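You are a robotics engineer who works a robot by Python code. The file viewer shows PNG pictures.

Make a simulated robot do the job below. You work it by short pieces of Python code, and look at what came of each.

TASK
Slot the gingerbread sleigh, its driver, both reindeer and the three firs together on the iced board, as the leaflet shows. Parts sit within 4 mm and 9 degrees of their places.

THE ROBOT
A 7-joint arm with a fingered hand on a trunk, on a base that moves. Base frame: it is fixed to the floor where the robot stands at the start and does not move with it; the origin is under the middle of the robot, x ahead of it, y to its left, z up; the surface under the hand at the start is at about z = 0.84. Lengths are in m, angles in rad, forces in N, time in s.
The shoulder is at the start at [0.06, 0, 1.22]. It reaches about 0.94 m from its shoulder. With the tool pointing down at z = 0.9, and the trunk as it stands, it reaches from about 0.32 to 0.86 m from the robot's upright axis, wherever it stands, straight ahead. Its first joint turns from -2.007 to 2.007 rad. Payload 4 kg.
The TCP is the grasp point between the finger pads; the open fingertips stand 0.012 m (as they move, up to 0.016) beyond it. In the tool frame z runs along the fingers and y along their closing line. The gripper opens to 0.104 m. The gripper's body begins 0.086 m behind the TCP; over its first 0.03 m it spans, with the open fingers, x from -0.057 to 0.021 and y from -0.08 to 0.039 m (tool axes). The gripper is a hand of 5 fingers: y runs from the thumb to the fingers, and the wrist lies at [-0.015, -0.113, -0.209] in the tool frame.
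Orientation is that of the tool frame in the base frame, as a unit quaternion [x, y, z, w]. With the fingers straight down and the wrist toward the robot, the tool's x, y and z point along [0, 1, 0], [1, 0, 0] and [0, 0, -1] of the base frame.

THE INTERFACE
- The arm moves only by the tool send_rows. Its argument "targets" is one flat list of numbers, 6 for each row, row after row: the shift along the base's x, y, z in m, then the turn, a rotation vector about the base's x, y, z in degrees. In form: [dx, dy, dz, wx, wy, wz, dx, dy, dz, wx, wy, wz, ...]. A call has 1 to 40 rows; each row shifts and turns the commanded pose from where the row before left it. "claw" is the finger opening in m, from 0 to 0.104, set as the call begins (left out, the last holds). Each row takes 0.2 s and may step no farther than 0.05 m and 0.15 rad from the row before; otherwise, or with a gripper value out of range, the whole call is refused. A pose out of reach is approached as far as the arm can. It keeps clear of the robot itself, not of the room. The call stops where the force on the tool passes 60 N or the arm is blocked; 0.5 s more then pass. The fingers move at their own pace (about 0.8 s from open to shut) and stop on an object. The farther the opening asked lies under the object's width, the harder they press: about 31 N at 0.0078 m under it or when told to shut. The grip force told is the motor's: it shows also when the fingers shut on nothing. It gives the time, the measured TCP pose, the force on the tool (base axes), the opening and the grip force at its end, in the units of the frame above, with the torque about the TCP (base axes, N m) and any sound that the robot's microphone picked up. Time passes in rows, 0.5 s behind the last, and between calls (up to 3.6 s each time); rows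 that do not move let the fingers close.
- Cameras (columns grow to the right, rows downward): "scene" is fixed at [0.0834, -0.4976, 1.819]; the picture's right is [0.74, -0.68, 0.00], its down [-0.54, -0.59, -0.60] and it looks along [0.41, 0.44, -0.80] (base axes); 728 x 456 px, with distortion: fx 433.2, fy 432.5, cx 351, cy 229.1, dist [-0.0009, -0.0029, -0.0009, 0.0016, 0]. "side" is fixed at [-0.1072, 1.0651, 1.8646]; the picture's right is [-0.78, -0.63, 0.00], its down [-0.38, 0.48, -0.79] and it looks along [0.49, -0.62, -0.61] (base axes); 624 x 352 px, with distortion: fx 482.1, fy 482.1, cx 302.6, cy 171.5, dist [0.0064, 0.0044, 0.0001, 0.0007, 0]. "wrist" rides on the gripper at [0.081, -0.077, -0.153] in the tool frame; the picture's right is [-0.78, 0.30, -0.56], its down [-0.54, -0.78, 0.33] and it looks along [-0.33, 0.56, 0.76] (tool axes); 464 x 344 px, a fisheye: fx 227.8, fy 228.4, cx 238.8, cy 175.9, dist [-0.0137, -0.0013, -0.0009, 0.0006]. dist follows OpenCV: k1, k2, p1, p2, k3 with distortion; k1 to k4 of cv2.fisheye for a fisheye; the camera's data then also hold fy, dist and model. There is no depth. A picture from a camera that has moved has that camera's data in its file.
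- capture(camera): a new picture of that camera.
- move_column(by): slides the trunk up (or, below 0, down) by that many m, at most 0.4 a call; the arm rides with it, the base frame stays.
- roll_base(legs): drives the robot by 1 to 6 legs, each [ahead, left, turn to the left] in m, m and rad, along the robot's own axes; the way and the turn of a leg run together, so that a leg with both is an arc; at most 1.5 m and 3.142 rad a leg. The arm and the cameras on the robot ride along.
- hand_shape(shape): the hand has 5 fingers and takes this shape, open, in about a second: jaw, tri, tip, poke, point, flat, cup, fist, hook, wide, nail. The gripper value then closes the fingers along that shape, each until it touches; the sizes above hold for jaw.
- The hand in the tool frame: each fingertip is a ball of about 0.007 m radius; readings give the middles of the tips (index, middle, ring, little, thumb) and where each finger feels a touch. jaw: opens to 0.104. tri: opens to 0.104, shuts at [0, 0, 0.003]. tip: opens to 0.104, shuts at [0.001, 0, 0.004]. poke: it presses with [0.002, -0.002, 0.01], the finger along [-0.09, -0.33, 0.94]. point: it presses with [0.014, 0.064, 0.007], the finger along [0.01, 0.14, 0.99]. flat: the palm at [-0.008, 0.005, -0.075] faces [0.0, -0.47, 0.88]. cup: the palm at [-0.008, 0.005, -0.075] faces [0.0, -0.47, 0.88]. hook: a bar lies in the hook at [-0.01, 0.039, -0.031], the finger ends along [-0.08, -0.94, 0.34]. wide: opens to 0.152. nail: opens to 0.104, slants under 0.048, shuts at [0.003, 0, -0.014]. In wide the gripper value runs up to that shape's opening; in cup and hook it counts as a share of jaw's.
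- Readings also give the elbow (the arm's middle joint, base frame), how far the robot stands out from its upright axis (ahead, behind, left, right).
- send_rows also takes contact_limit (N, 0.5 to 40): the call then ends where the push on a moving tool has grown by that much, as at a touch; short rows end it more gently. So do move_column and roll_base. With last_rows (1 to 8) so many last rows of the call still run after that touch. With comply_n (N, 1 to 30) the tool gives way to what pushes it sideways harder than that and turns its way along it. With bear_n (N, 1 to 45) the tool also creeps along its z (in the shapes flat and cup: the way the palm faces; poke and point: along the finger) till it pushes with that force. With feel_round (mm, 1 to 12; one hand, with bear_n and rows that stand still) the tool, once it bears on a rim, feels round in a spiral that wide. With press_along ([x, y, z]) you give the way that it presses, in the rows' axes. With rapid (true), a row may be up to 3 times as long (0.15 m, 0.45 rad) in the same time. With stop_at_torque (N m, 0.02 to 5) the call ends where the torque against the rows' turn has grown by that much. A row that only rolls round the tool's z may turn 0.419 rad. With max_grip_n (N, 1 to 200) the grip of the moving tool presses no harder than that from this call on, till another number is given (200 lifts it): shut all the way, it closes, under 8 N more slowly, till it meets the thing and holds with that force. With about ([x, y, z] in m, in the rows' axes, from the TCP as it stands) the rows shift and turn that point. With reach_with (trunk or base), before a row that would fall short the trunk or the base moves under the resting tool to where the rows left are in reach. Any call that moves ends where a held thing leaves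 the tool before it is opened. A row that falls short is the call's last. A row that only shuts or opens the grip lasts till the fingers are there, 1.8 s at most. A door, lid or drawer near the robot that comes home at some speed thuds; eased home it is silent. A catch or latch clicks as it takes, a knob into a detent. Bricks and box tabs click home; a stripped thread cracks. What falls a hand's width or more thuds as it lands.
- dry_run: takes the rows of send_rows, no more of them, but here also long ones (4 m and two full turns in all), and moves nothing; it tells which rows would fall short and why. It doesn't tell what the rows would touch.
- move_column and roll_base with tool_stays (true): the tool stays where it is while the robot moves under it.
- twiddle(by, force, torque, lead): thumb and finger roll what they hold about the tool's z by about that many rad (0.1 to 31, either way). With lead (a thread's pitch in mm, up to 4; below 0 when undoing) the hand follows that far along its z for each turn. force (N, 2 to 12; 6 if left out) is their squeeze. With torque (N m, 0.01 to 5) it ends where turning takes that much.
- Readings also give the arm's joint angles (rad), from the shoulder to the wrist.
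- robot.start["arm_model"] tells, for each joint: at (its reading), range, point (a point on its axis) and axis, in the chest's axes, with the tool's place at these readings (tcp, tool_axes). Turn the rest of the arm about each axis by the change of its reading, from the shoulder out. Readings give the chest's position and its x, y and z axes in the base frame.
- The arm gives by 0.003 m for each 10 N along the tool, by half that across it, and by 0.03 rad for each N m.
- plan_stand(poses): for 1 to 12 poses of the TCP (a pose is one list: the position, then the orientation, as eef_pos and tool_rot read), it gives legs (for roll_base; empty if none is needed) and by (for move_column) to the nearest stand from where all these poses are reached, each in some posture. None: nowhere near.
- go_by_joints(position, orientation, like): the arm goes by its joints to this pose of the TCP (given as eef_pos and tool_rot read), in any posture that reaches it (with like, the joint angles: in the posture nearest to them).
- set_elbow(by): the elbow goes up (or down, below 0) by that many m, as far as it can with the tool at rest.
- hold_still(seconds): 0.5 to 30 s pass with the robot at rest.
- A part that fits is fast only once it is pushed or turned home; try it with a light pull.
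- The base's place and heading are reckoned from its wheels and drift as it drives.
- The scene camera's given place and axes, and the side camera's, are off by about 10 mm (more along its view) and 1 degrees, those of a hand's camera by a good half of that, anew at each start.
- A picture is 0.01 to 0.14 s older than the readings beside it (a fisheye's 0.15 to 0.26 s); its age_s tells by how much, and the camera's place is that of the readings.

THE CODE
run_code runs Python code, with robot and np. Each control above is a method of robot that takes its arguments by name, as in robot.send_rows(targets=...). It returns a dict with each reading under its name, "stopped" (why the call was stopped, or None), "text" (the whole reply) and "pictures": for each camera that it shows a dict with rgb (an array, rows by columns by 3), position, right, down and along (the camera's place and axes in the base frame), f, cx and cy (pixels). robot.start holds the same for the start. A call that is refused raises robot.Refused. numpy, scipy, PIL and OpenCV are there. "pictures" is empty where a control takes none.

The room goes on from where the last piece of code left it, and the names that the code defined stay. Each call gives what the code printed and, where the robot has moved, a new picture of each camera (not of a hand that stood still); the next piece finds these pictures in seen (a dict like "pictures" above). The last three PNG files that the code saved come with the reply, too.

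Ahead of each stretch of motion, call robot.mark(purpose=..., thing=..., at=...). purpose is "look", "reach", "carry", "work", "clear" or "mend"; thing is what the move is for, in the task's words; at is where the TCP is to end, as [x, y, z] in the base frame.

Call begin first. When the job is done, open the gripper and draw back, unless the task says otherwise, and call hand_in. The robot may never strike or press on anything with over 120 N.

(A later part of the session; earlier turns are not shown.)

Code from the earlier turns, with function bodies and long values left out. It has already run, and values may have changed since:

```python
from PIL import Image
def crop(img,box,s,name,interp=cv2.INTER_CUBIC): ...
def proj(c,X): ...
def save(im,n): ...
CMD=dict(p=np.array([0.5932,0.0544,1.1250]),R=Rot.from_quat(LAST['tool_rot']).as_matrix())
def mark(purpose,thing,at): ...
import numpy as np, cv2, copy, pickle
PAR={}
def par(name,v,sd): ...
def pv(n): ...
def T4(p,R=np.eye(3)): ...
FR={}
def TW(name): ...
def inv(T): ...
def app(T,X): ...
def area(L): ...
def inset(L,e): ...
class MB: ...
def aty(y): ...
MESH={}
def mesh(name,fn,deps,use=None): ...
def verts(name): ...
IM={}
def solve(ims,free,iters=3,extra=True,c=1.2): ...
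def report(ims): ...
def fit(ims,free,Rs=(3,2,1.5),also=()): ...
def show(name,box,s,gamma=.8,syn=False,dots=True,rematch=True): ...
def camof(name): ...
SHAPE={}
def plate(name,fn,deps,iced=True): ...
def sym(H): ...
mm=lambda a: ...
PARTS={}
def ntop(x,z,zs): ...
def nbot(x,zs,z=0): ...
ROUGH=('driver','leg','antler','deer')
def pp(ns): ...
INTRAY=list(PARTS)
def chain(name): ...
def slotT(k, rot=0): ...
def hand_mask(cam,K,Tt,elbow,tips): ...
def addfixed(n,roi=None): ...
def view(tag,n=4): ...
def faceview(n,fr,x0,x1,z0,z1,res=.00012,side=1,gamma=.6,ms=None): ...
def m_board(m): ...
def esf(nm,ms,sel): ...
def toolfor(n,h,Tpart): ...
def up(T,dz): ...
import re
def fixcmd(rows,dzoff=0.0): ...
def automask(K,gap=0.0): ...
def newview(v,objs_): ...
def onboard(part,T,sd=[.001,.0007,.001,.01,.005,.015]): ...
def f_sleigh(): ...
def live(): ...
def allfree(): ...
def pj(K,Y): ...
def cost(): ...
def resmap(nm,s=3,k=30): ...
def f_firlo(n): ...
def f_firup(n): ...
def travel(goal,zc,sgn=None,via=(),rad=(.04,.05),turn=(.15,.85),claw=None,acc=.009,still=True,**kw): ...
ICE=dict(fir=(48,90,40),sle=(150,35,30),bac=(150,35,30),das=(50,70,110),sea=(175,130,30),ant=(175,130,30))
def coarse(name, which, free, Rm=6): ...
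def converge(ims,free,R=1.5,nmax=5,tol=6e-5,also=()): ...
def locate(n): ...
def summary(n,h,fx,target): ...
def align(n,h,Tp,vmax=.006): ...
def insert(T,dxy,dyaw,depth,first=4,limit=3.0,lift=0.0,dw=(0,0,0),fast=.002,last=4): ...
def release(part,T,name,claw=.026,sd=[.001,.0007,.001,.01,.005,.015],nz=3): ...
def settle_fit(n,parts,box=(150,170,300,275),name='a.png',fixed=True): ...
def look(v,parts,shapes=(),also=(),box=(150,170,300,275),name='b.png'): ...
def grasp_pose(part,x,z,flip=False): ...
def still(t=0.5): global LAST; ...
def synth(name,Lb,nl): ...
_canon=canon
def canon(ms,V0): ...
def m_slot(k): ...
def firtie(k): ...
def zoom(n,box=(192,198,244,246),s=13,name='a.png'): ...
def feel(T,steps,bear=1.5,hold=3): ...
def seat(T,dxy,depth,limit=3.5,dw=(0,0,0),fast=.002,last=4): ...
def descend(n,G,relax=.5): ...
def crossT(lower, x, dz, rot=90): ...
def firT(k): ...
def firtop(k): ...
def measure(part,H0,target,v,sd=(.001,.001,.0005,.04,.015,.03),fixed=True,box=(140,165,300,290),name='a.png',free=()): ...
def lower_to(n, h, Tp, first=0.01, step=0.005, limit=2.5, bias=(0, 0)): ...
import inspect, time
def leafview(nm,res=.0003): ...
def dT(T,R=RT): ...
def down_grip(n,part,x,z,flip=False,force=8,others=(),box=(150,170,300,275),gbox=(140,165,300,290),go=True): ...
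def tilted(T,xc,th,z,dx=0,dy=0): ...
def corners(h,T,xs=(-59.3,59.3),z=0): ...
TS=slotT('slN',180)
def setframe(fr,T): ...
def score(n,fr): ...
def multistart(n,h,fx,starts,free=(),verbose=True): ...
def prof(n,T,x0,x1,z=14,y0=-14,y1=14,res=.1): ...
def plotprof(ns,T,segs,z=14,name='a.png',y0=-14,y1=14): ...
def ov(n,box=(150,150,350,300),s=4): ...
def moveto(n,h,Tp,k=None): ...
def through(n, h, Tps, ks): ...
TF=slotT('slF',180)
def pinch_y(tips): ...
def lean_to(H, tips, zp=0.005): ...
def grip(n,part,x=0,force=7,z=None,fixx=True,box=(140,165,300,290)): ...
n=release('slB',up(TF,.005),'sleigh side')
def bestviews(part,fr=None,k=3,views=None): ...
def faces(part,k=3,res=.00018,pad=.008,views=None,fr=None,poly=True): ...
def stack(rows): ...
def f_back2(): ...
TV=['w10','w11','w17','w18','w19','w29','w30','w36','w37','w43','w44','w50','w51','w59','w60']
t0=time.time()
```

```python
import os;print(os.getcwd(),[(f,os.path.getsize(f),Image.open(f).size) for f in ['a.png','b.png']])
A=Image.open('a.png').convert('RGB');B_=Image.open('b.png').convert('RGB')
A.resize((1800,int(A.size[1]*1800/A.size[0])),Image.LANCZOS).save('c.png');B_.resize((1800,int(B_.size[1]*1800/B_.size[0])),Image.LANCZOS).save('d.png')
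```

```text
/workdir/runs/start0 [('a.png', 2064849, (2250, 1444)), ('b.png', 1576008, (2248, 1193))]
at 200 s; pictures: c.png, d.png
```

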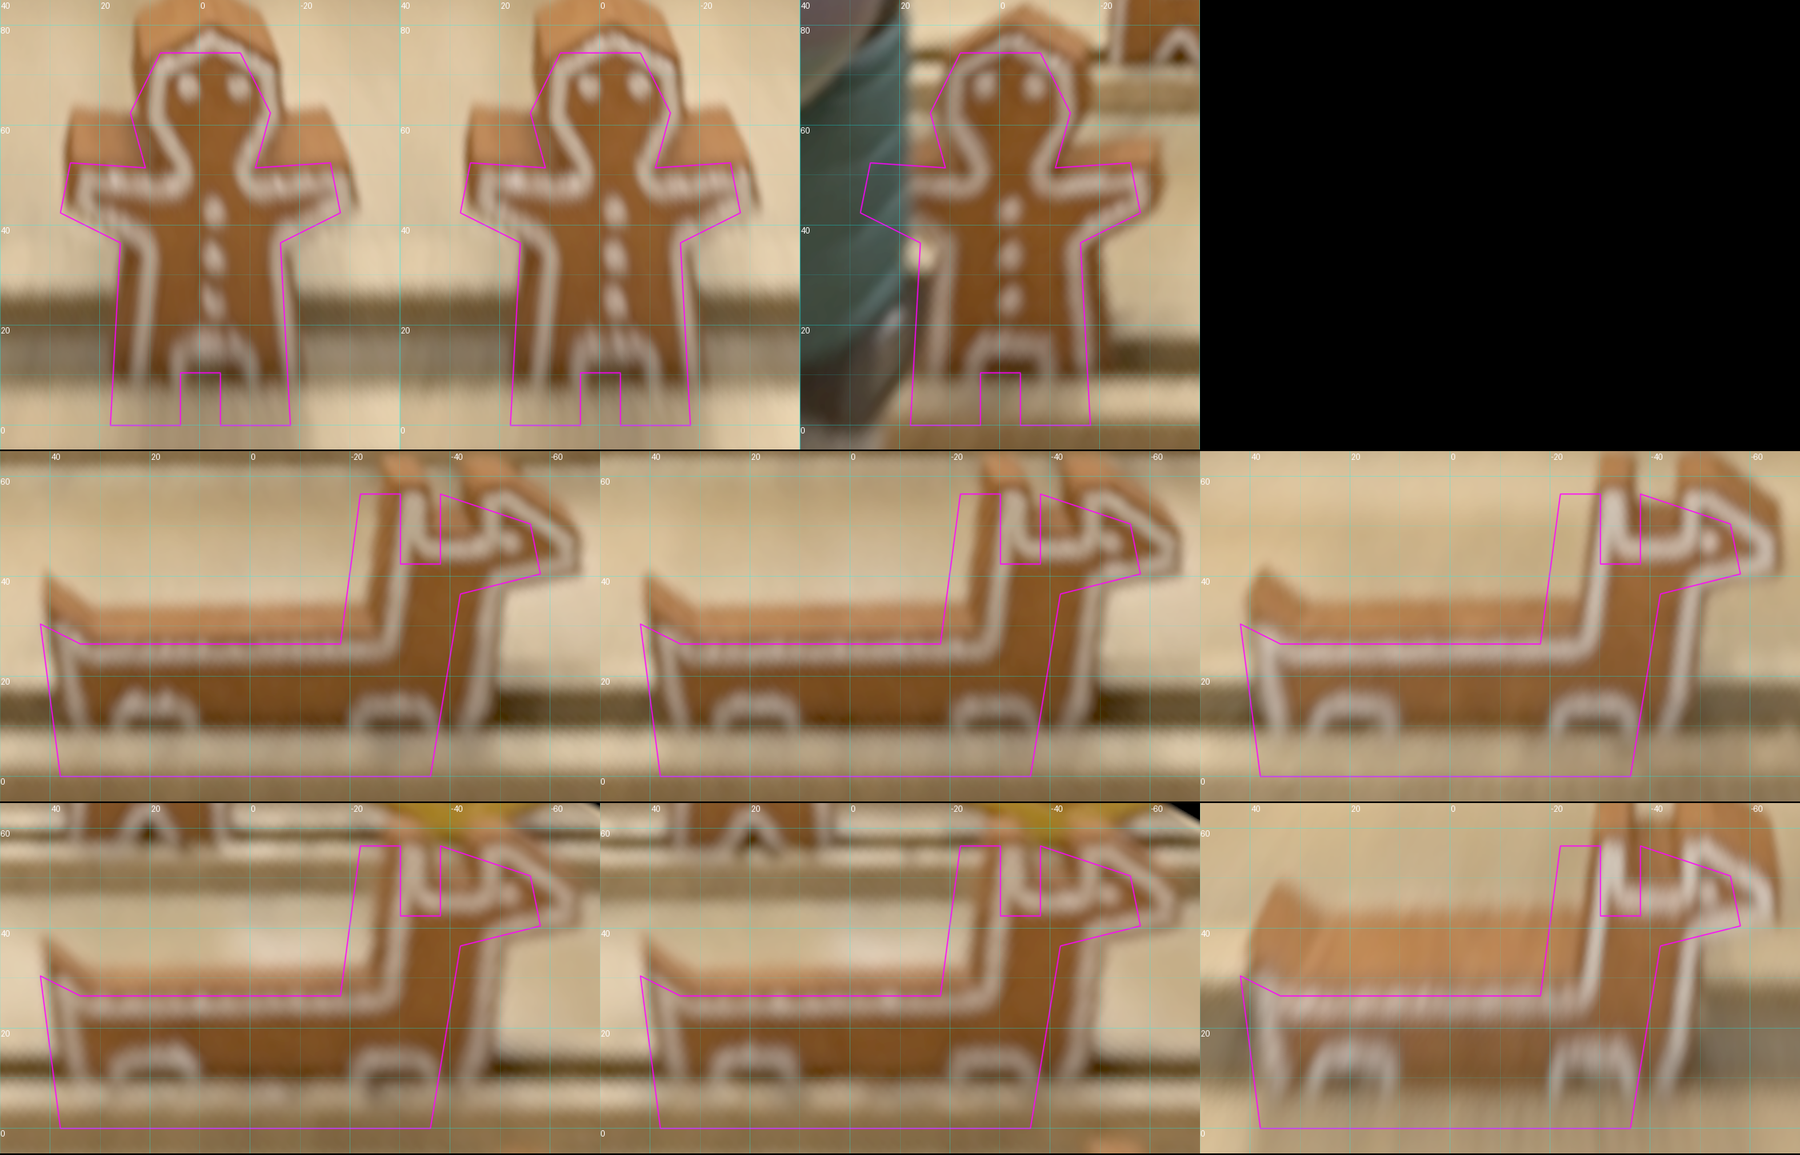

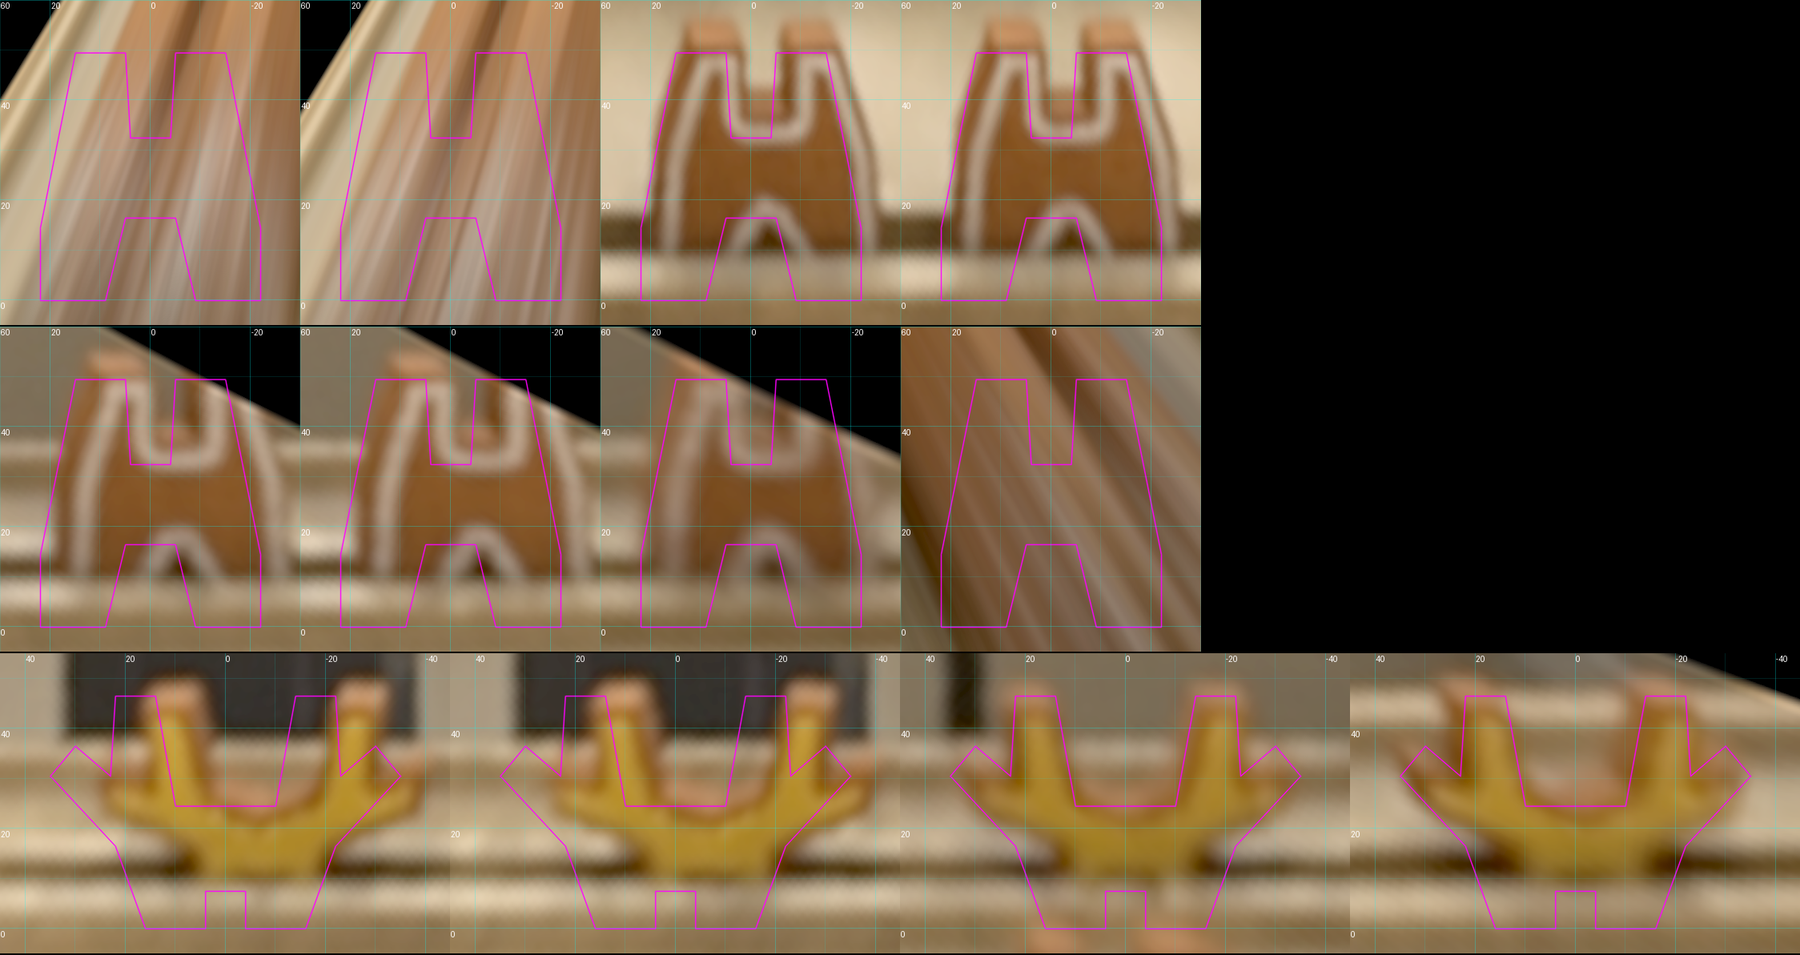

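```python
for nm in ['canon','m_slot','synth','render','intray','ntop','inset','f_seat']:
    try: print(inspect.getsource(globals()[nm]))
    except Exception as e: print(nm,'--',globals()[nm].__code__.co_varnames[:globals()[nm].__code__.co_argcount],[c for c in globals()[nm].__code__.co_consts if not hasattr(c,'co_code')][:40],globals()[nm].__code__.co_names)
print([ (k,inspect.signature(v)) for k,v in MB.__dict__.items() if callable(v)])
print(PARTS,ROUGH,FR['Tleg2'],PAR['Tleg2'],PAR['Tseat'],MESH['seat']['F'][:2])
print(np.round(np.array(ntop(0,.033,.019))*1e3,1).tolist() if ntop.__code__.co_argcount==3 else '')
```

```text
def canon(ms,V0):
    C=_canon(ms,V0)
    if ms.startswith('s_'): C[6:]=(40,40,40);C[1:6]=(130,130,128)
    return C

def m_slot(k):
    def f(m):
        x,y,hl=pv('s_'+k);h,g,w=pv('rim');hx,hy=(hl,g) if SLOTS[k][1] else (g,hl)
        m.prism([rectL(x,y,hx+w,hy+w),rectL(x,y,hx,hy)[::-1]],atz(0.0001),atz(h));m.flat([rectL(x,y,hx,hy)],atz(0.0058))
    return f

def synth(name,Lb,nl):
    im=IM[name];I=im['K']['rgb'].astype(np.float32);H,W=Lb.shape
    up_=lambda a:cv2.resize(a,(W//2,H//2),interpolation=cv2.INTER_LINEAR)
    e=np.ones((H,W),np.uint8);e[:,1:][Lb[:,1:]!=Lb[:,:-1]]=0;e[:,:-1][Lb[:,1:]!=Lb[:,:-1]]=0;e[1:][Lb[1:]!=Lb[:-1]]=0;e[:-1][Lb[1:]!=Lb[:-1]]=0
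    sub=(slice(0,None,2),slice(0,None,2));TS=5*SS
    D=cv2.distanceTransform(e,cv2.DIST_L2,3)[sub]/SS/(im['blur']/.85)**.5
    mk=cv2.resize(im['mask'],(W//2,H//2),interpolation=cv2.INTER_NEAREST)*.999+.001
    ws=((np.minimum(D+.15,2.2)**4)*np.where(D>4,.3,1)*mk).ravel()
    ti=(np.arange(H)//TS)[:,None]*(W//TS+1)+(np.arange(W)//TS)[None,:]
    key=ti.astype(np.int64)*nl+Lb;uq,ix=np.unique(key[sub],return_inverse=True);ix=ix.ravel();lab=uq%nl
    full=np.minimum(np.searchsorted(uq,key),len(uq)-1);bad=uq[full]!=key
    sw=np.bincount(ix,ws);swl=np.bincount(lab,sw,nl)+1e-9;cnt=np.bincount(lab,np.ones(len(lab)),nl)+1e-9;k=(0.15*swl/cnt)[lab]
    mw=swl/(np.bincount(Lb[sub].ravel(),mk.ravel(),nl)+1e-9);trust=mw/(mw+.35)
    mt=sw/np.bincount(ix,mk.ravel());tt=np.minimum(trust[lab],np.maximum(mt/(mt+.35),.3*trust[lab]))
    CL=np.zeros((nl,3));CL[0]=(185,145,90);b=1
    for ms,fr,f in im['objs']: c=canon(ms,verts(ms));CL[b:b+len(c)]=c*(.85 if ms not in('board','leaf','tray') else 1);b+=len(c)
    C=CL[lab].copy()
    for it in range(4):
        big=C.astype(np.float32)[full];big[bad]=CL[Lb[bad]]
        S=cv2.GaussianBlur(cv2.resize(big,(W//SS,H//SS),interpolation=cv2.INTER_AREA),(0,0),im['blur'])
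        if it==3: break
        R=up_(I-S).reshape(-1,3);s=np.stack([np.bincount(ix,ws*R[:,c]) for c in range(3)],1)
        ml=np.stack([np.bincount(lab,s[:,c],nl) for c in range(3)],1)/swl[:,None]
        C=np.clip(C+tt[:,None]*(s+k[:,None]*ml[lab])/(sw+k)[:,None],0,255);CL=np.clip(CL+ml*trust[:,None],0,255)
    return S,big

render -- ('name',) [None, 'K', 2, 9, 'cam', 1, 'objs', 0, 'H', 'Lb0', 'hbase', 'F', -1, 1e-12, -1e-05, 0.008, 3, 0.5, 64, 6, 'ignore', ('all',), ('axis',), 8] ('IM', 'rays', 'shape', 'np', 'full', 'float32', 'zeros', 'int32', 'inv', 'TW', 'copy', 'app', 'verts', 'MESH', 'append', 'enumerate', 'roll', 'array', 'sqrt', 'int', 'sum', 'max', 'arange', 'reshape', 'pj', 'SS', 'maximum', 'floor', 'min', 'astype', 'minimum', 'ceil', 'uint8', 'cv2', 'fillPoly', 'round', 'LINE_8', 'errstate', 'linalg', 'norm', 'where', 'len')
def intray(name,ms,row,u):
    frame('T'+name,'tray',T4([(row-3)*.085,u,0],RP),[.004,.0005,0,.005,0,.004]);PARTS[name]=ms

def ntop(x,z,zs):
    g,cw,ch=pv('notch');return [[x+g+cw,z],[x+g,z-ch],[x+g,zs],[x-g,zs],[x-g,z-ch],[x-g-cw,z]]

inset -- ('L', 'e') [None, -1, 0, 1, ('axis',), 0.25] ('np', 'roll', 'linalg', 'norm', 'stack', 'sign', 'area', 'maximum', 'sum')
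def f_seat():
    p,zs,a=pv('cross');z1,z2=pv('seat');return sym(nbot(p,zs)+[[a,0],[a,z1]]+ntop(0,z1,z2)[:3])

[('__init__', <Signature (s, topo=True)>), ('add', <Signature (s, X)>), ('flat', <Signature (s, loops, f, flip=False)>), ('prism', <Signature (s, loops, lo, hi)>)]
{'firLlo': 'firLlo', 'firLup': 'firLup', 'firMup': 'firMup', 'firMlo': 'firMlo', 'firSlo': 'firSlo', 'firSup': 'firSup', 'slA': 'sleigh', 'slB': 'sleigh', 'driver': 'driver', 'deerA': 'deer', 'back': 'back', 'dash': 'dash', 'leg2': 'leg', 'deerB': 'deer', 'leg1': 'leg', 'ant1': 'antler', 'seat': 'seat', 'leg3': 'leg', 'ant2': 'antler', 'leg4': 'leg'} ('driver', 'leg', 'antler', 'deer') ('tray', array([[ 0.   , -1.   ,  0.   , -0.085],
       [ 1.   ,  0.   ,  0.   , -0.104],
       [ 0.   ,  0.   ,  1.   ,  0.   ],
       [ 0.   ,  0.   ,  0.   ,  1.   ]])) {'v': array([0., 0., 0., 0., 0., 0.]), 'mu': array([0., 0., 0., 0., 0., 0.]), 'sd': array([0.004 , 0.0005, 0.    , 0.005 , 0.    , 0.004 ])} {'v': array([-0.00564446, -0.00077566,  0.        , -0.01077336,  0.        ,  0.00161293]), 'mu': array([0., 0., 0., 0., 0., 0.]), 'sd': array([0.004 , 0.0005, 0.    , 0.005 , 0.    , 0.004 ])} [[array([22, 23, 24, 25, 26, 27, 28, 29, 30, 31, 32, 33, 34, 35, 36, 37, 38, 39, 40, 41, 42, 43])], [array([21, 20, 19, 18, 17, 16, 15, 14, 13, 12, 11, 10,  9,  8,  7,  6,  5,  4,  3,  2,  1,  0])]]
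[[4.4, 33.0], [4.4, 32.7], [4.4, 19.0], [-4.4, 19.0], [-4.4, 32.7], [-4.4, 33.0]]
at 200 s; pictures: none, as the robot has not moved
```

```python
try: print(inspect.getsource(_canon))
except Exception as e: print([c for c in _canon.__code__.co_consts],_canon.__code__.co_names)
print(canon('seat',verts('seat')).round().tolist()[:3],canon('seat',verts('seat')).round().tolist()[-3:])
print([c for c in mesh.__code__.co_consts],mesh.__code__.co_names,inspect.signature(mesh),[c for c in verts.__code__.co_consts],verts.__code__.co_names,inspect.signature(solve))
K=IM['w51']['K']['rgb'];crop(K,(70,40,200,190),10,'a.png')
```

```text
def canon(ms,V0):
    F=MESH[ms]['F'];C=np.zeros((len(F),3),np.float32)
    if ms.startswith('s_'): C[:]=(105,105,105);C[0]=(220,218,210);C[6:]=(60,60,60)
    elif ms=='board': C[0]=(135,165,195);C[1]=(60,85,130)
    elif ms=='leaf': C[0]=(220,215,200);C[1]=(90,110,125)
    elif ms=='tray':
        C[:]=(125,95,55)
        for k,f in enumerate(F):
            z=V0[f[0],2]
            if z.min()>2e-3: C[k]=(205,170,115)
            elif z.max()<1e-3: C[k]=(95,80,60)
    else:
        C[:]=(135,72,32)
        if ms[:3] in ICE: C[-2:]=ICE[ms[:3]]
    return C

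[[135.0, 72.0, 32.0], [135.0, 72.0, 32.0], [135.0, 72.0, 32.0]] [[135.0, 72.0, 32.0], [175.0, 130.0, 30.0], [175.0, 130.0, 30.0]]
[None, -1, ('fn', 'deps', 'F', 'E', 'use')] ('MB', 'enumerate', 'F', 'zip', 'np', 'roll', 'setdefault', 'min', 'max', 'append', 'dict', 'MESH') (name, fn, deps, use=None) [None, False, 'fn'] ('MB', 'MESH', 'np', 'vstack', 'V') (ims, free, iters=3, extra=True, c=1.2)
at 200 s; pictures: a.png
```

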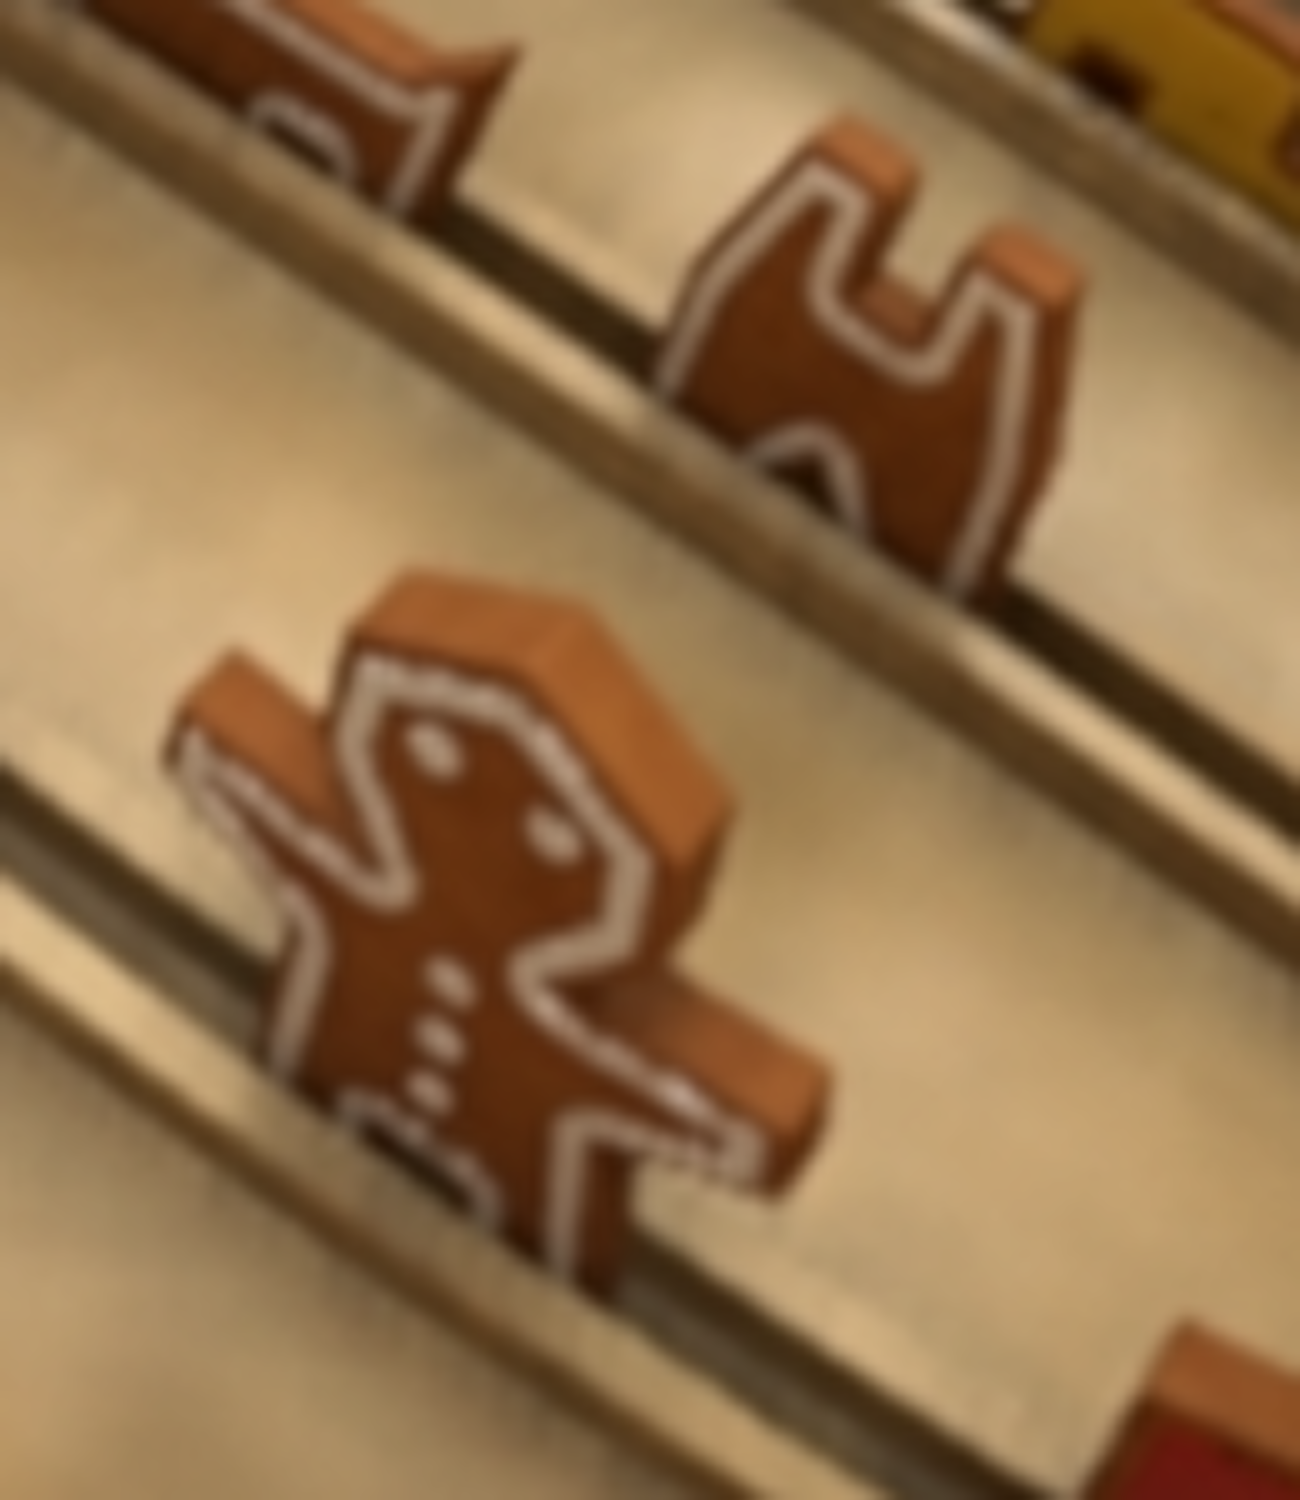

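```python
par('pipe',mm([2.7,1.0,1.2]).ravel(),[.0006,.0002,.0004]);NPIPE={}
def piped(name,fn,deps):
    SHAPE[name]=fn
    def f(m):
        L=np.array(fn());t=pv('thick')[0];e,w,hh=pv('pipe')
        if area(L)<0: L=L[::-1]
        m.prism([L],aty(t),aty(-t));O,C,I=inset(L,e-w),inset(L,e),inset(L,e+w);N=len(L);NPIPE[name]=4*N
        for s in(-1,1):
            for i in range(N):
                j=(i+1)%N
                for Q,hs in((np.array([O[i],O[j],C[j],C[i]]),np.array([0,0,hh,hh])),(np.array([C[i],C[j],I[j],I[i]]),np.array([hh,hh,0,0]))):
                    m.flat([Q],(lambda P,hs=hs,s=s:np.c_[np.asarray(P)[:,0],s*(t+2e-5+hs),np.asarray(P)[:,1]]),s>0)
    mesh(name,f,deps+['thick','pipe'])
def f_driver():
    g=pv('notch')[0];p=pv('driver');return sym([[g,p[0]],[g,0],[p[1],0]]+p[2:14].reshape(-1,2).tolist()+[[0,p[14]]])
def f_leg():
    g=pv('notch')[0];p=pv('leg');return sym([[0,p[0]],[p[1],0],[p[2],0],[p[3],p[4]],[p[5],p[6]],[g,p[6]],[g,p[7]]])
def f_deer():
    g=pv('notch')[0];c=.024;d,xr,xt,zt,xb,zb,xn,xe,ze,xs,zs,xh,x1,z1,x2,z2,x3,z3,xc=pv('deer')
    return np.array([[xc,0],[-c-g,0],[-c-g,d],[-c+g,d],[-c+g,0],[c-g,0],[c-g,d],[c+g,d],[c+g,0],[xr,0],[xt,zt],[xb,zb],[xn,zb],[xe,ze],[xs+g,ze],[xs+g,zs],[xs-g,zs],[xs-g,ze],[xh,ze],[x1,z1],[x2,z2],[x3,z3]])
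def f_antler():
    g=pv('notch')[0];p=pv('antler');return sym([[g,p[0]],[g,0],[p[1],0]]+p[2:16].reshape(-1,2).tolist()+[[0,p[16]]])
par('driver',mm([12,17,15.4,34.5,28.6,41,26.8,50,9.5,51,14,60.5,13,71,79]).ravel(),.002);piped('driver',f_driver,['driver','notch'])
par('leg',mm([14.5,8.5,23.5,21,27,13.5,49.5,35.8]).ravel(),.002);piped('leg',f_leg,['leg','notch'])
par('deer',mm([11.8,41,46.5,34,37,27.5,-22.5,-25.5,58,-36.3,47.8,-46,-60.5,47.5,-61.5,40.5,-46,36,-42]).ravel(),.002);piped('deer',f_deer,['deer','notch'])
par('antler',mm([8,12,16,14,33,23.5,32,31,23.5,28.5,23.5,45,13,45,10,26,23.5]).ravel(),.002);plate('antler',f_antler,['antler','notch']);ICE['ant']=(185,140,35)
_canon2=canon
def canon(ms,V0):
    C=_canon2(ms,V0)
    if ms in NPIPE: C[-NPIPE[ms]:]=(235,205,175);C[:2]=(115,52,18)
    return C
for p,dx in dict(driver=-2.8,deerA=-4.9,deerB=-4.9,leg2=-3.2,leg3=-6,leg4=-3.5,ant1=-7,ant2=-1.2).items():
    PAR['T'+p]['v'][0]=dx*1e-3;PAR['T'+p]['mu'][0]=dx*1e-3
ROUGH=()
for k in IM: IM[k]['objs']=[(ms,fr,1 if ms in('driver','leg','antler','deer') else f_) for ms,fr,f_ in IM[k]['objs']]
t0=time.time();A=show('w51',(40,0,300,190),3,gamma=.7,dots=False);B_=show('w51',(40,0,300,190),3,gamma=.7,syn=True,dots=False,rematch=False);print(time.time()-t0)
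save(np.hstack([A,B_]),'a.png');report(['w51'])
```

```text
1.429657220840454
w51 board:20/0.20 tray:1020/0.28 s_slN:2/0.13 TslA:154/0.30 TslB:382/0.58 Tdriver:192/1.32 TdeerA:114/0.49 Tleg2:156/0.91 TdeerB:181/0.44 Tant1:93/0.65 Tseat:147/0.22 Tleg3:101/0.47
at 200 s; pictures: a.png
```

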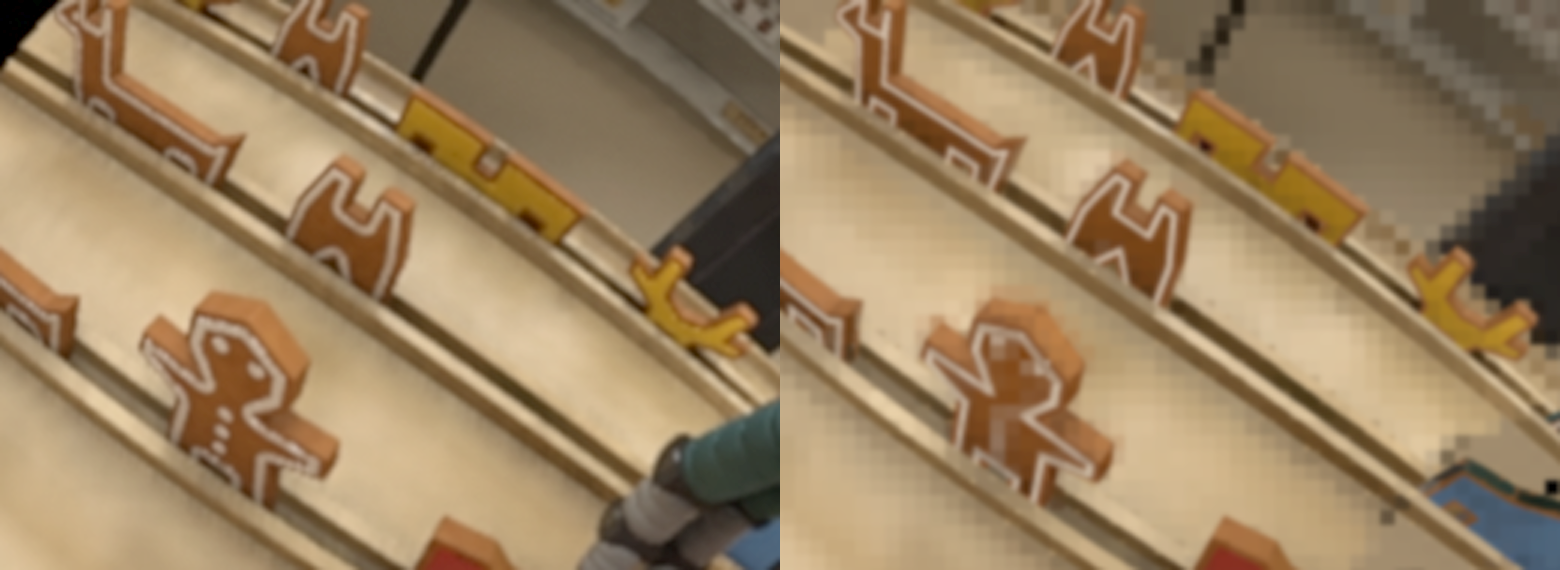

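```python
par('pipe',np.array([.0027,.001,.0012,.0003]),[.0006,.0002,.0004,.0004])
def bis(L):
    d=np.roll(L,-1,0)-L;d/=np.linalg.norm(d,axis=1)[:,None];nn=np.c_[-d[:,1],d[:,0]];b=nn+np.roll(nn,1,0);b/=np.linalg.norm(b,axis=1)[:,None]
    return b,np.maximum((b*nn).sum(1),.35)
DOTS={'driver':[(5.1,66.5),(-5.1,66.5),(0,42),(0,32.5),(0,23.5)],'deer':[(-47,46)]}
def piped(name,fn,deps):
    SHAPE[name]=fn
    def f(m):
        L=np.array(fn());t=pv('thick')[0];e,w,hh,al=pv('pipe')
        if area(L)<0: L=L[::-1]
        m.prism([L],aty(t),aty(-t));b,c=bis(L);C=L+b*(e/c**(al*1e3))[:,None];b,c=bis(C);O,I=C-b*(w/c**.5)[:,None],C+b*(w/c**.5)[:,None];N=len(L);k=0
        def face(Q,hs,s): m.flat([np.array(Q)],(lambda P:np.c_[np.asarray(P)[:,0],s*(t+2e-5+np.array(hs)),np.asarray(P)[:,1]]),s>0)
        for s in(-1,1):
            for i in range(N):
                j=(i+1)%N;face([O[i],O[j],C[j],C[i]],[0,0,hh,hh],s);face([C[i],C[j],I[j],I[i]],[hh,hh,0,0],s);k+=2
            for d in (pv('dots'+name).reshape(-1,2) if name in DOTS else []):
                for a in range(4):
                    u=lambda q:d+.0021*np.array([np.cos(q*np.pi/2),np.sin(q*np.pi/2)]);face([u(a),u(a+1),d],[0,0,.0018],s);k+=1
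        NPIPE[name]=k
    mesh(name,f,deps+['thick','pipe']+(['dots'+name] if name in DOTS else []))
for k in DOTS: par('dots'+k,mm(DOTS[k]).ravel(),.0015)
piped('driver',f_driver,['driver','notch']);piped('leg',f_leg,['leg','notch']);piped('deer',f_deer,['deer','notch'])
NEWT=['Tdriver','TdeerA','TdeerB','Tleg1','Tleg2','Tleg3','Tleg4','Tant1','Tant2'];NEWS=['driver','leg','deer','antler','pipe','dotsdriver','dotsdeer']
TV=['w17','w18','w29','w30','w43','w44','w50','w51','w59','w60']
t0=time.time();fit(TV,NEWT+NEWS,Rs=(2.5,2));print(time.time()-t0);pp(NEWT+NEWS);report(TV)
```

```text
37.28771615028381
Tdriver [-2.5 -0.   0.  -0.7  0.  -1.3] +- [0.  0.  0.  0.8 0.  1. ]
TdeerA [-4.8  0.1  0.   3.2  0.  -1. ] +- [0.1 0.1 0.  1.8 0.  0.8]
TdeerB [-4.6 -0.4  0.   0.7  0.  -0.5] +- [0.1 0.1 0.  1.5 0.  0.7]
Tleg1 [ 0.2  1.2  0.  27.   0.  -2.7] +- [0.1 0.1 0.  2.3 0.  2.7]
Tleg2 [-3.3 -0.4  0.  -2.5  0.  -1.6] +- [0.  0.1 0.  1.8 0.  1.9]
Tleg3 [-5.4 -1.   0.  -7.3  0.   3. ] +- [0.  0.1 0.  2.4 0.  2.6]
Tleg4 [-3.3 -0.3  0.   1.5  0.   1. ] +- [0.1 0.2 0.  3.5 0.  3.3]
Tant1 [-7.  -0.3  0.  -0.7  0.   1. ] +- [0.  0.1 0.  2.3 0.  1.3]
Tant2 [-0.8 -0.3  0.  -0.3  0.  -1.7] +- [0.  0.1 0.  3.3 0.  1.8]
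driver [13.6 19.2 15.2 35.1 29.  43.4 27.8 52.5  8.  50.5 14.3 60.9 13.7 72.7 80.6] +- [0.1 0.1 0.1 0.1 0.1 0.2 0.1 0.1 0.1 0.1 0.1 0.2 0.1 0.1 0.1]
leg [16.1 10.8 23.4 21.3 29.1 14.7 50.7 36.5] +- [0.2 0.3 0.1 0.1 0.3 0.  0.  0.1]
deer [ 12.   39.3  45.9  34.9  36.3  28.1 -20.7 -24.2  58.4 -36.   48.5 -47.9 -61.5  48.4 -60.9  40.8 -46.5  37.5 -41. ] +- [0.1 0.1 0.1 0.2 0.1 0.  0.1 0.1 0.1 0.1 0.1 0.2 0.1 0.2 0.3 0.2 0.1 0.1 0.2]
antler [ 7.5  9.6 14.3 15.3 32.3 23.9 32.6 32.8 22.8 29.4 23.6 44.7 14.9 44.7 10.1 26.6 22.9] +- [0.3 1.2 0.5 0.3 0.2 0.2 0.1 0.2 0.1 0.2 0.1 0.2 0.1 0.2 0.1 0.2 0.2]
pipe [3.  1.4 1.3 0.8] +- [0. 0. 0. 0.]
dotsdriver [ 4.9 68.  -5.  68.  -0.2 43.3 -0.2 34.1 -0.2 25.3] +- [0.2 0.2 0.2 0.2 0.2 0.3 0.2 0.3 0.2 0.4]
dotsdeer [-47.   46.8] +- [0.2 0.3]
w17 board:59/0.35 tray:859/0.32 leaf:48/0.29 s_slN:13/0.20 s_slF:9/0.11 TfirLup:148/0.29 TfirMup:148/0.41 TfirSlo:111/0.48 TfirSup:33/0.39 TslA:302/0.41 TslB:130/0.43 Tdriver:67/0.25 Tdash:171/0.28 TdeerB:110/0.33 Tleg1:26/0.64 Tant1:75/0.35 Tseat:77/0.40 Tleg3:62/0.96 Tant2:9/0.53
w18 tray:745/0.34 TfirLup:168/0.35 TfirMup:171/0.41 TfirSlo:117/0.48 TslA:359/0.35 TslB:160/0.45 Tdriver:34/0.34 Tdash:222/0.25 Tleg2:43/0.25 TdeerB:39/0.35 Tleg1:64/0.59 Tant1:129/0.39 Tseat:79/0.39 Tleg3:14/1.17
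w29 tray:956/0.21 leaf:133/0.19 TfirLup:124/0.34 TfirMup:69/0.33 TslA:66/0.34 TslB:208/0.95
w30 tray:895/0.21 leaf:110/0.21 TfirLup:153/0.35 TfirMup:96/0.64 TslA:3/0.59 TslB:231/0.85
w43 tray:1508/0.26 TfirSup:68/0.33 TslA:62/0.53 TslB:187/0.36 Tdriver:175/0.21 TdeerA:219/0.20 Tback:69/0.32 Tleg2:107/0.23 TdeerB:207/0.22 Tseat:27/0.62 Tleg3:41/0.82 Tant2:64/0.39 Tleg4:43/0.42
w44 tray:1266/0.27 TfirSup:100/0.38 TslA:19/0.63 TslB:84/0.36 Tdriver:230/0.19 TdeerA:285/0.23 Tback:76/0.43 Tleg2:147/0.22 TdeerB:300/0.24 Tseat:6/0.28 Tleg3:52/0.76 Tant2:94/0.54 Tleg4:38/0.66
w50 board:34/0.40 tray:1204/0.27 s_slN:52/0.31 TslA:136/0.51 TslB:265/0.64 Tdriver:201/0.22 TdeerA:144/0.35 Tdash:29/0.32 Tleg2:128/0.20 TdeerB:172/0.26 Tant1:95/0.33 Tseat:104/0.15 Tleg3:107/0.16 Tant2:70/0.44 Tleg4:13/0.51 BfirLup:2/0.94
w51 board:20/0.20 tray:1042/0.29 s_slN:2/0.13 TslA:165/0.32 TslB:400/0.60 Tdriver:329/0.30 TdeerA:132/0.34 Tleg2:167/0.27 TdeerB:181/0.31 Tant1:104/0.32 Tseat:148/0.22 Tleg3:97/0.21 Tant2:1/0.44
w59 board:20/0.25 tray:1926/0.23 s_slF:1/0.04 TslB:110/0.52 Tdriver:136/0.30 TdeerA:190/0.18 Tback:97/0.57 Tdash:1/0.87 Tleg2:93/0.25 TdeerB:161/0.19 Tant1:24/0.39 Tseat:85/0.34 Tleg3:74/0.22 Tant2:65/0.35 Tleg4:35/0.25
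w60 tray:1710/0.26 TslB:164/0.36 Tdriver:173/0.34 TdeerA:302/0.23 Tback:70/0.56 Tleg2:121/0.24 TdeerB:210/0.20 Tleg1:1/0.37 Tant1:55/0.32 Tseat:102/0.34 Tleg3:92/0.23 Tant2:42/0.35
at 200 s; pictures: none, as the robot has not moved
```

```python
TV=['w10','w17','w18','w29','w36','w37','w43','w44','w50','w51','w59','w60']
TT=['T'+p for p in INTRAY]+['TslA','TslB']
t0=time.time();fit(TV,['t'+k for k in TV]+TT+NEWS+['back','seat','dash','cross','rail'],Rs=(1.5,1.5));print(time.time()-t0);pp(TT+NEWS+['back','seat','dash','cross','rail'])
S_=stack([faces('driver',2,res=.0002)+faces('leg2',1,res=.0002)+faces('ant1',1,res=.0002),faces('deerA',2,res=.0002)+faces('leg1',1,res=.0002),faces('seat',1,res=.0002)+faces('back',2,res=.0002)]);print(S_.shape);save(S_[:,:1990],'a.png')
```

```text
46.64808964729309
Tdriver [-2.2 -0.   0.   1.1  0.  -3.2] +- [0.  0.  0.  0.8 0.  1. ]
TdeerA [-4.8  0.   0.   3.1  0.  -2.1] +- [0.1 0.1 0.  1.7 0.  0.7]
Tback [-0.7 -0.5  0.  -8.1  0.   0.5] +- [0.1 0.1 0.  2.  0.  1.4]
Tdash [-0.7 -0.1  0.   5.1  0.   1.1] +- [0.1 0.1 0.  3.3 0.  0.8]
Tleg2 [-3.  -0.3  0.  -0.4  0.   0.1] +- [0.  0.1 0.  1.8 0.  1.8]
TdeerB [-4.6 -0.3  0.  -0.   0.  -0.7] +- [0.1 0.1 0.  1.6 0.  0.7]
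Tleg1 [ 0.9  1.2  0.  21.9  0.  -0.9] +- [0.1 0.1 0.  2.7 0.  2.9]
Tant1 [-6.6 -0.2  0.  -0.6  0.   0.3] +- [0.  0.1 0.  2.7 0.  1.4]
Tseat [ -5.5  -0.6   0.  -12.4   0.    3.8] +- [0.1 0.1 0.  3.1 0.  1. ]
Tleg3 [-5.3 -0.4  0.  -4.8  0.  -0.6] +- [0.  0.1 0.  2.6 0.  2.8]
Tant2 [-1.  -0.2  0.  -2.2  0.   0.6] +- [0.1 0.1 0.  3.4 0.  1.8]
Tleg4 [-3.7  0.   0.   2.4  0.   2.2] +- [0.1 0.2 0.  3.6 0.  3.3]
TslA [-0.5 -0.6  0.  -8.5  0.  -0.8] +- [0.  0.1 0.  1.4 0.  0.4]
TslB [ 1.4  0.2  0.   4.5  0.  -1.3] +- [0.  0.1 0.  1.1 0.  0.3]
driver [13.2 19.3 15.3 34.8 29.2 43.5 27.8 52.1  8.2 50.4 14.3 60.7 13.7 72.4 80.2] +- [0.1 0.1 0.1 0.1 0.1 0.2 0.1 0.1 0.1 0.1 0.1 0.2 0.1 0.1 0.1]
leg [15.7 10.1 23.6 21.2 29.1 14.8 50.5 36.3] +- [0.2 0.3 0.1 0.1 0.4 0.  0.1 0.1]
deer [ 11.7  39.7  46.   34.6  36.3  27.8 -20.7 -24.3  58.3 -36.1  48.3 -48.1 -61.8  48.  -61.2  40.7 -46.6  37.4 -41.2] +- [0.1 0.1 0.1 0.2 0.1 0.  0.1 0.1 0.1 0.1 0.1 0.2 0.1 0.2 0.2 0.2 0.1 0.1 0.2]
antler [ 6.7 11.1 13.2 15.  31.5 23.5 32.8 32.8 22.8 29.4 23.6 44.9 15.  44.6 10.  26.7 22.6] +- [0.2 1.2 0.5 0.3 0.3 0.3 0.1 0.2 0.1 0.2 0.1 0.2 0.1 0.2 0.1 0.2 0.3]
pipe [2.9 1.6 1.3 0.9] +- [0. 0. 0. 0.]
dotsdriver [ 5.  67.6 -4.8 67.6 -0.2 43.1 -0.  33.8 -0.  24.6] +- [0.2 0.2 0.2 0.2 0.2 0.3 0.2 0.3 0.2 0.3]
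dotsdeer [-47.1  46.7] +- [0.2 0.3]
back [42.9 33.8 60.7 16.4 65.6 70.5] +- [0.3 0.2 0.2 2.8 0.8 0.3]
seat [32.6 18.6] +- [0.1 0.2]
dash [32.5 23.3 36.9 50.3] +- [0.2 0.4 0.2 0.2]
cross [29.9 15.2 45.5] +- [0.1 0.1 0. ]
rail [  85.     4.4    5.6    9.3  135.2 -423.6] +- [0.  0.  0.  0.  0.1 0.2]
driver [(2213, 'w52', -1), (2150, 'w51', -1)]
leg2 [(1239, 'w52', -1)]
ant1 [(682, 'w52', -1)]
deerA [(2102, 'w61', -1), (2051, 'w60', -1)]
leg1 [(155, 'w18', -1)]
seat [(1329, 'w51', -1)]
back [(1636, 'w59', -1), (1454, 'w60', -1)]
Traceback (most recent call last):
  File "code115", line 4, in <module>
    S_=stack([faces('driver',2,res=.0002)+faces('leg2',1,res=.0002)+faces('ant1',1,res=.0002),faces('deerA',2,res=.0002)+faces('leg1',1,res=.0002),faces('seat',1,res=.0002)+faces('back',2,res=.0002)]);print(S_.shape);save(S_[:,:1990],'a.png')
  File "code108", line 16, in stack
    R_=[np.hstack(r) for r in rows];w=max(r.shape[1] for r in R_);return np.vstack([np.pad(r,((0,2),(0,w-r.shape[1]),(0,0))) for r in R_])
        ~~~~~~~~~^^^
ValueError: all the input array dimensions except for the concatenation axis must match exactly, but along dimension 0, the array at index 0 has size 475 and the array at index 2 has size 325
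at 200 s; pictures: none, as the robot has not moved
```

```python
PAR['pipe']['v'][1]=PAR['pipe']['mu'][1]=.00125;PAR['pipe']['sd'][1]=1e-5
def stack(rows):
    R_=[np.hstack([np.pad(i,((max(j.shape[0] for j in r)-i.shape[0],0),(0,2),(0,0))) for i in r]) for r in rows];w=max(r.shape[1] for r in R_)
    return np.vstack([np.pad(r,((0,2),(0,w-r.shape[1]),(0,0))) for r in R_])[:1990,:1990]
save(stack([faces('driver',1,res=.0002)+faces('leg2',1,res=.0002)+faces('ant1',1,res=.0002)+faces('ant2',1,res=.0002),faces('deerA',1,res=.0002)+faces('seat',1,res=.0002)+faces('leg1',1,res=.0002)]),'a.png')
```

```text
driver [(2213, 'w52', -1)]
leg2 [(1239, 'w52', -1)]
ant1 [(682, 'w52', -1)]
ant2 [(393, 'w59', -1)]
deerA [(2102, 'w61', -1)]
seat [(1329, 'w51', -1)]
leg1 [(155, 'w18', -1)]
at 200 s; pictures: a.png
```

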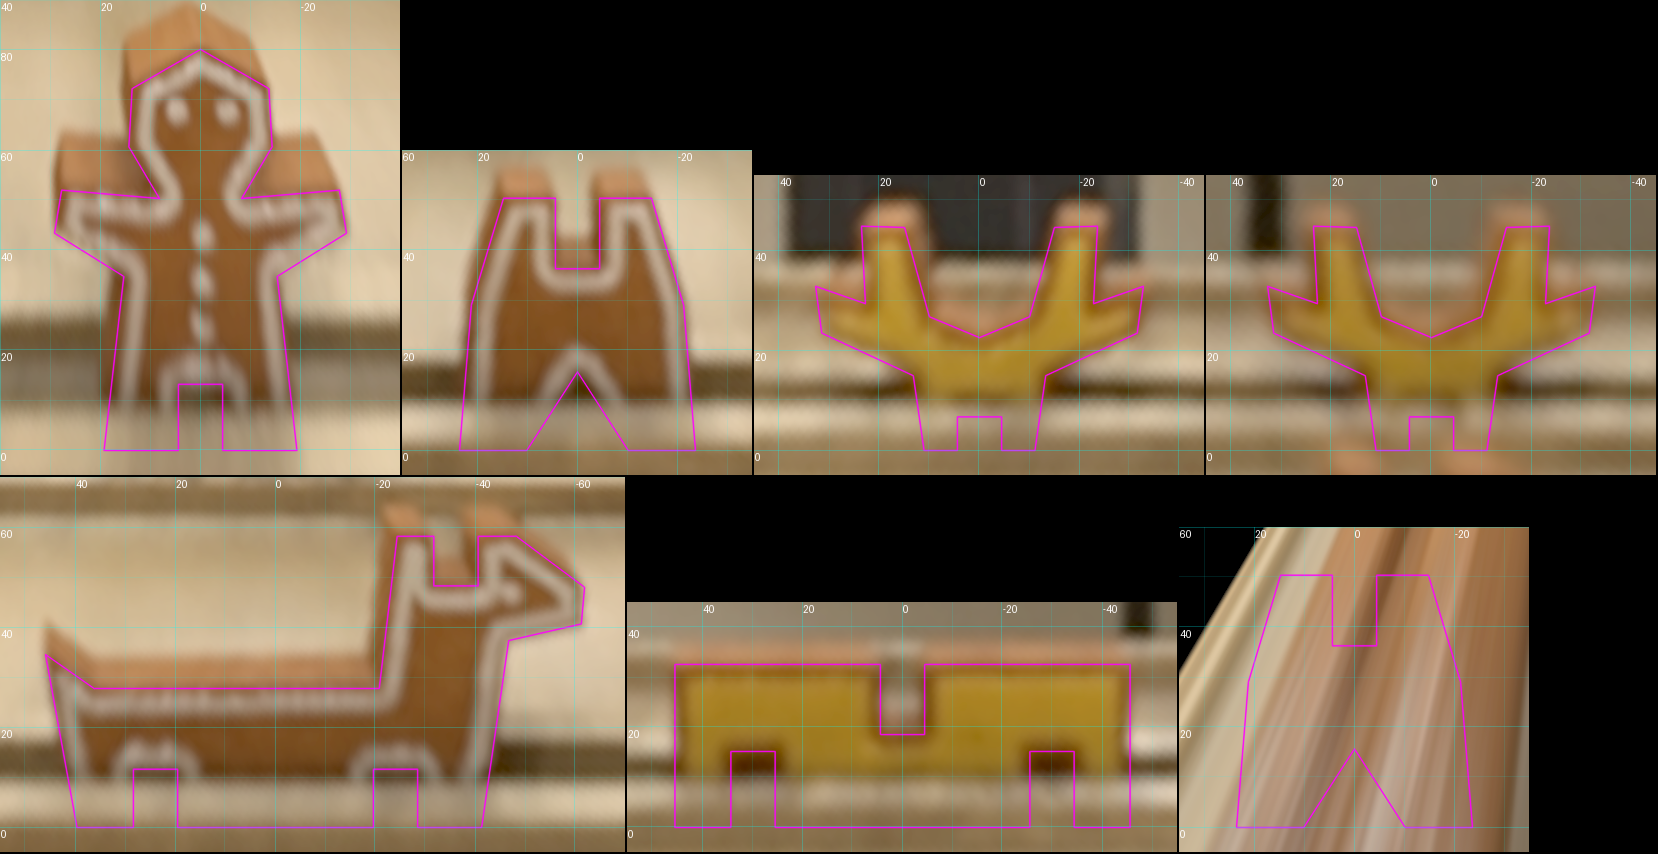

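```python
def crossS(x):
    # a cross piece seated in the sides' notches at sleigh x (m)
    A,B=TW('BslA'),TW('BslB');zn=pv('sleigh');L=SHAPE['sleigh']();zb=L[9,1]
    a,b=app(A,[x,0,zb]),app(B,[x,0,zb]);ex=(a-b)/np.linalg.norm(a-b);ez=TW('board')[:3,2];ez=ez-ex*(ex@ez);ez/=np.linalg.norm(ez)
    return T4((a+b)/2-ez*pv('cross')[1],np.c_[ex,np.cross(ez,ex),ez])
print(crossS(0).round(4))
G=grasp_pose('seat',-.0065,.016);print(G[:3,3],CMD['p'])
mark('reach','yellow seat',G[:3,3])
travel(up(G,.06),1.02,rad=(.05,.07),turn=(.15,.85),acc=.011)
v=view('over seat');n=look(v,['seat','leg2','ant1'],box=(110,130,330,300),name=None);save(show(n,(110,130,330,300),8,gamma=.7,rematch=False),'b.png')
```

```text
[[-0.9956 -0.0907  0.0248  0.7279]
 [ 0.0906 -0.9959 -0.003   0.2885]
 [ 0.0249 -0.0008  0.9997  0.8722]
 [ 0.      0.      0.      1.    ]]
[ 0.41193955 -0.15551168  0.8677623 ] [0.76065115 0.30952627 0.8975    ]
rows 22
t 205.1 stop None p [ 0.4118 -0.1573  0.9294] meas-cmd mm [-1.4 -2.5  1.1] deg [-0.09 -0.07  0.39] F [0.1, 0.3, -0.5] T [-0.01, -0.02, 0.0] gap 0.0267 grip 0.1
    mean force: [0.01, -0.26, -0.05]
    fingertips: [[0.009, 0.0197, 0.0037], [-0.0089, 0.0199, 0.004], [-0.0253, -0.0061, -0.0549], [-0.0356, -0.0075, -0.062], [0.0003, -0.022, 0.0031]]
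    joint angles: [0.187, 1.136, -0.97, 2.189, -1.107, -1.309, 0.672]
    joints allow a turn about the tool's z of: [4.712, -5.236]
w67 tray:1198/0.21 driver:169/0.32 dash:150/0.27 leg:87/0.22 deer:41/0.28 leg:39/1.22 antler:164/0.22 seat:130/0.19 antler:79/0.22 leg:27/0.37
true-cmd (array([-2.87, -3.35, -0.28]), array([-0.18, -0.15,  0.25]))
Tseat [-5.3 -0.2  0.   0.6  0.   0.5] +- [0.1 0.1 0.  4.1 0.  1.8]
Tleg2 [-3.  -0.2  0.   0.3  0.   1.7] +- [0.1 0.2 0.  3.9 0.  3.8]
Tant1 [-6.7 -0.1  0.  -2.2  0.  -0.3] +- [0.1 0.1 0.  3.2 0.  1.8]
at 205 s; pictures: scene, wrist, side, b.png
```

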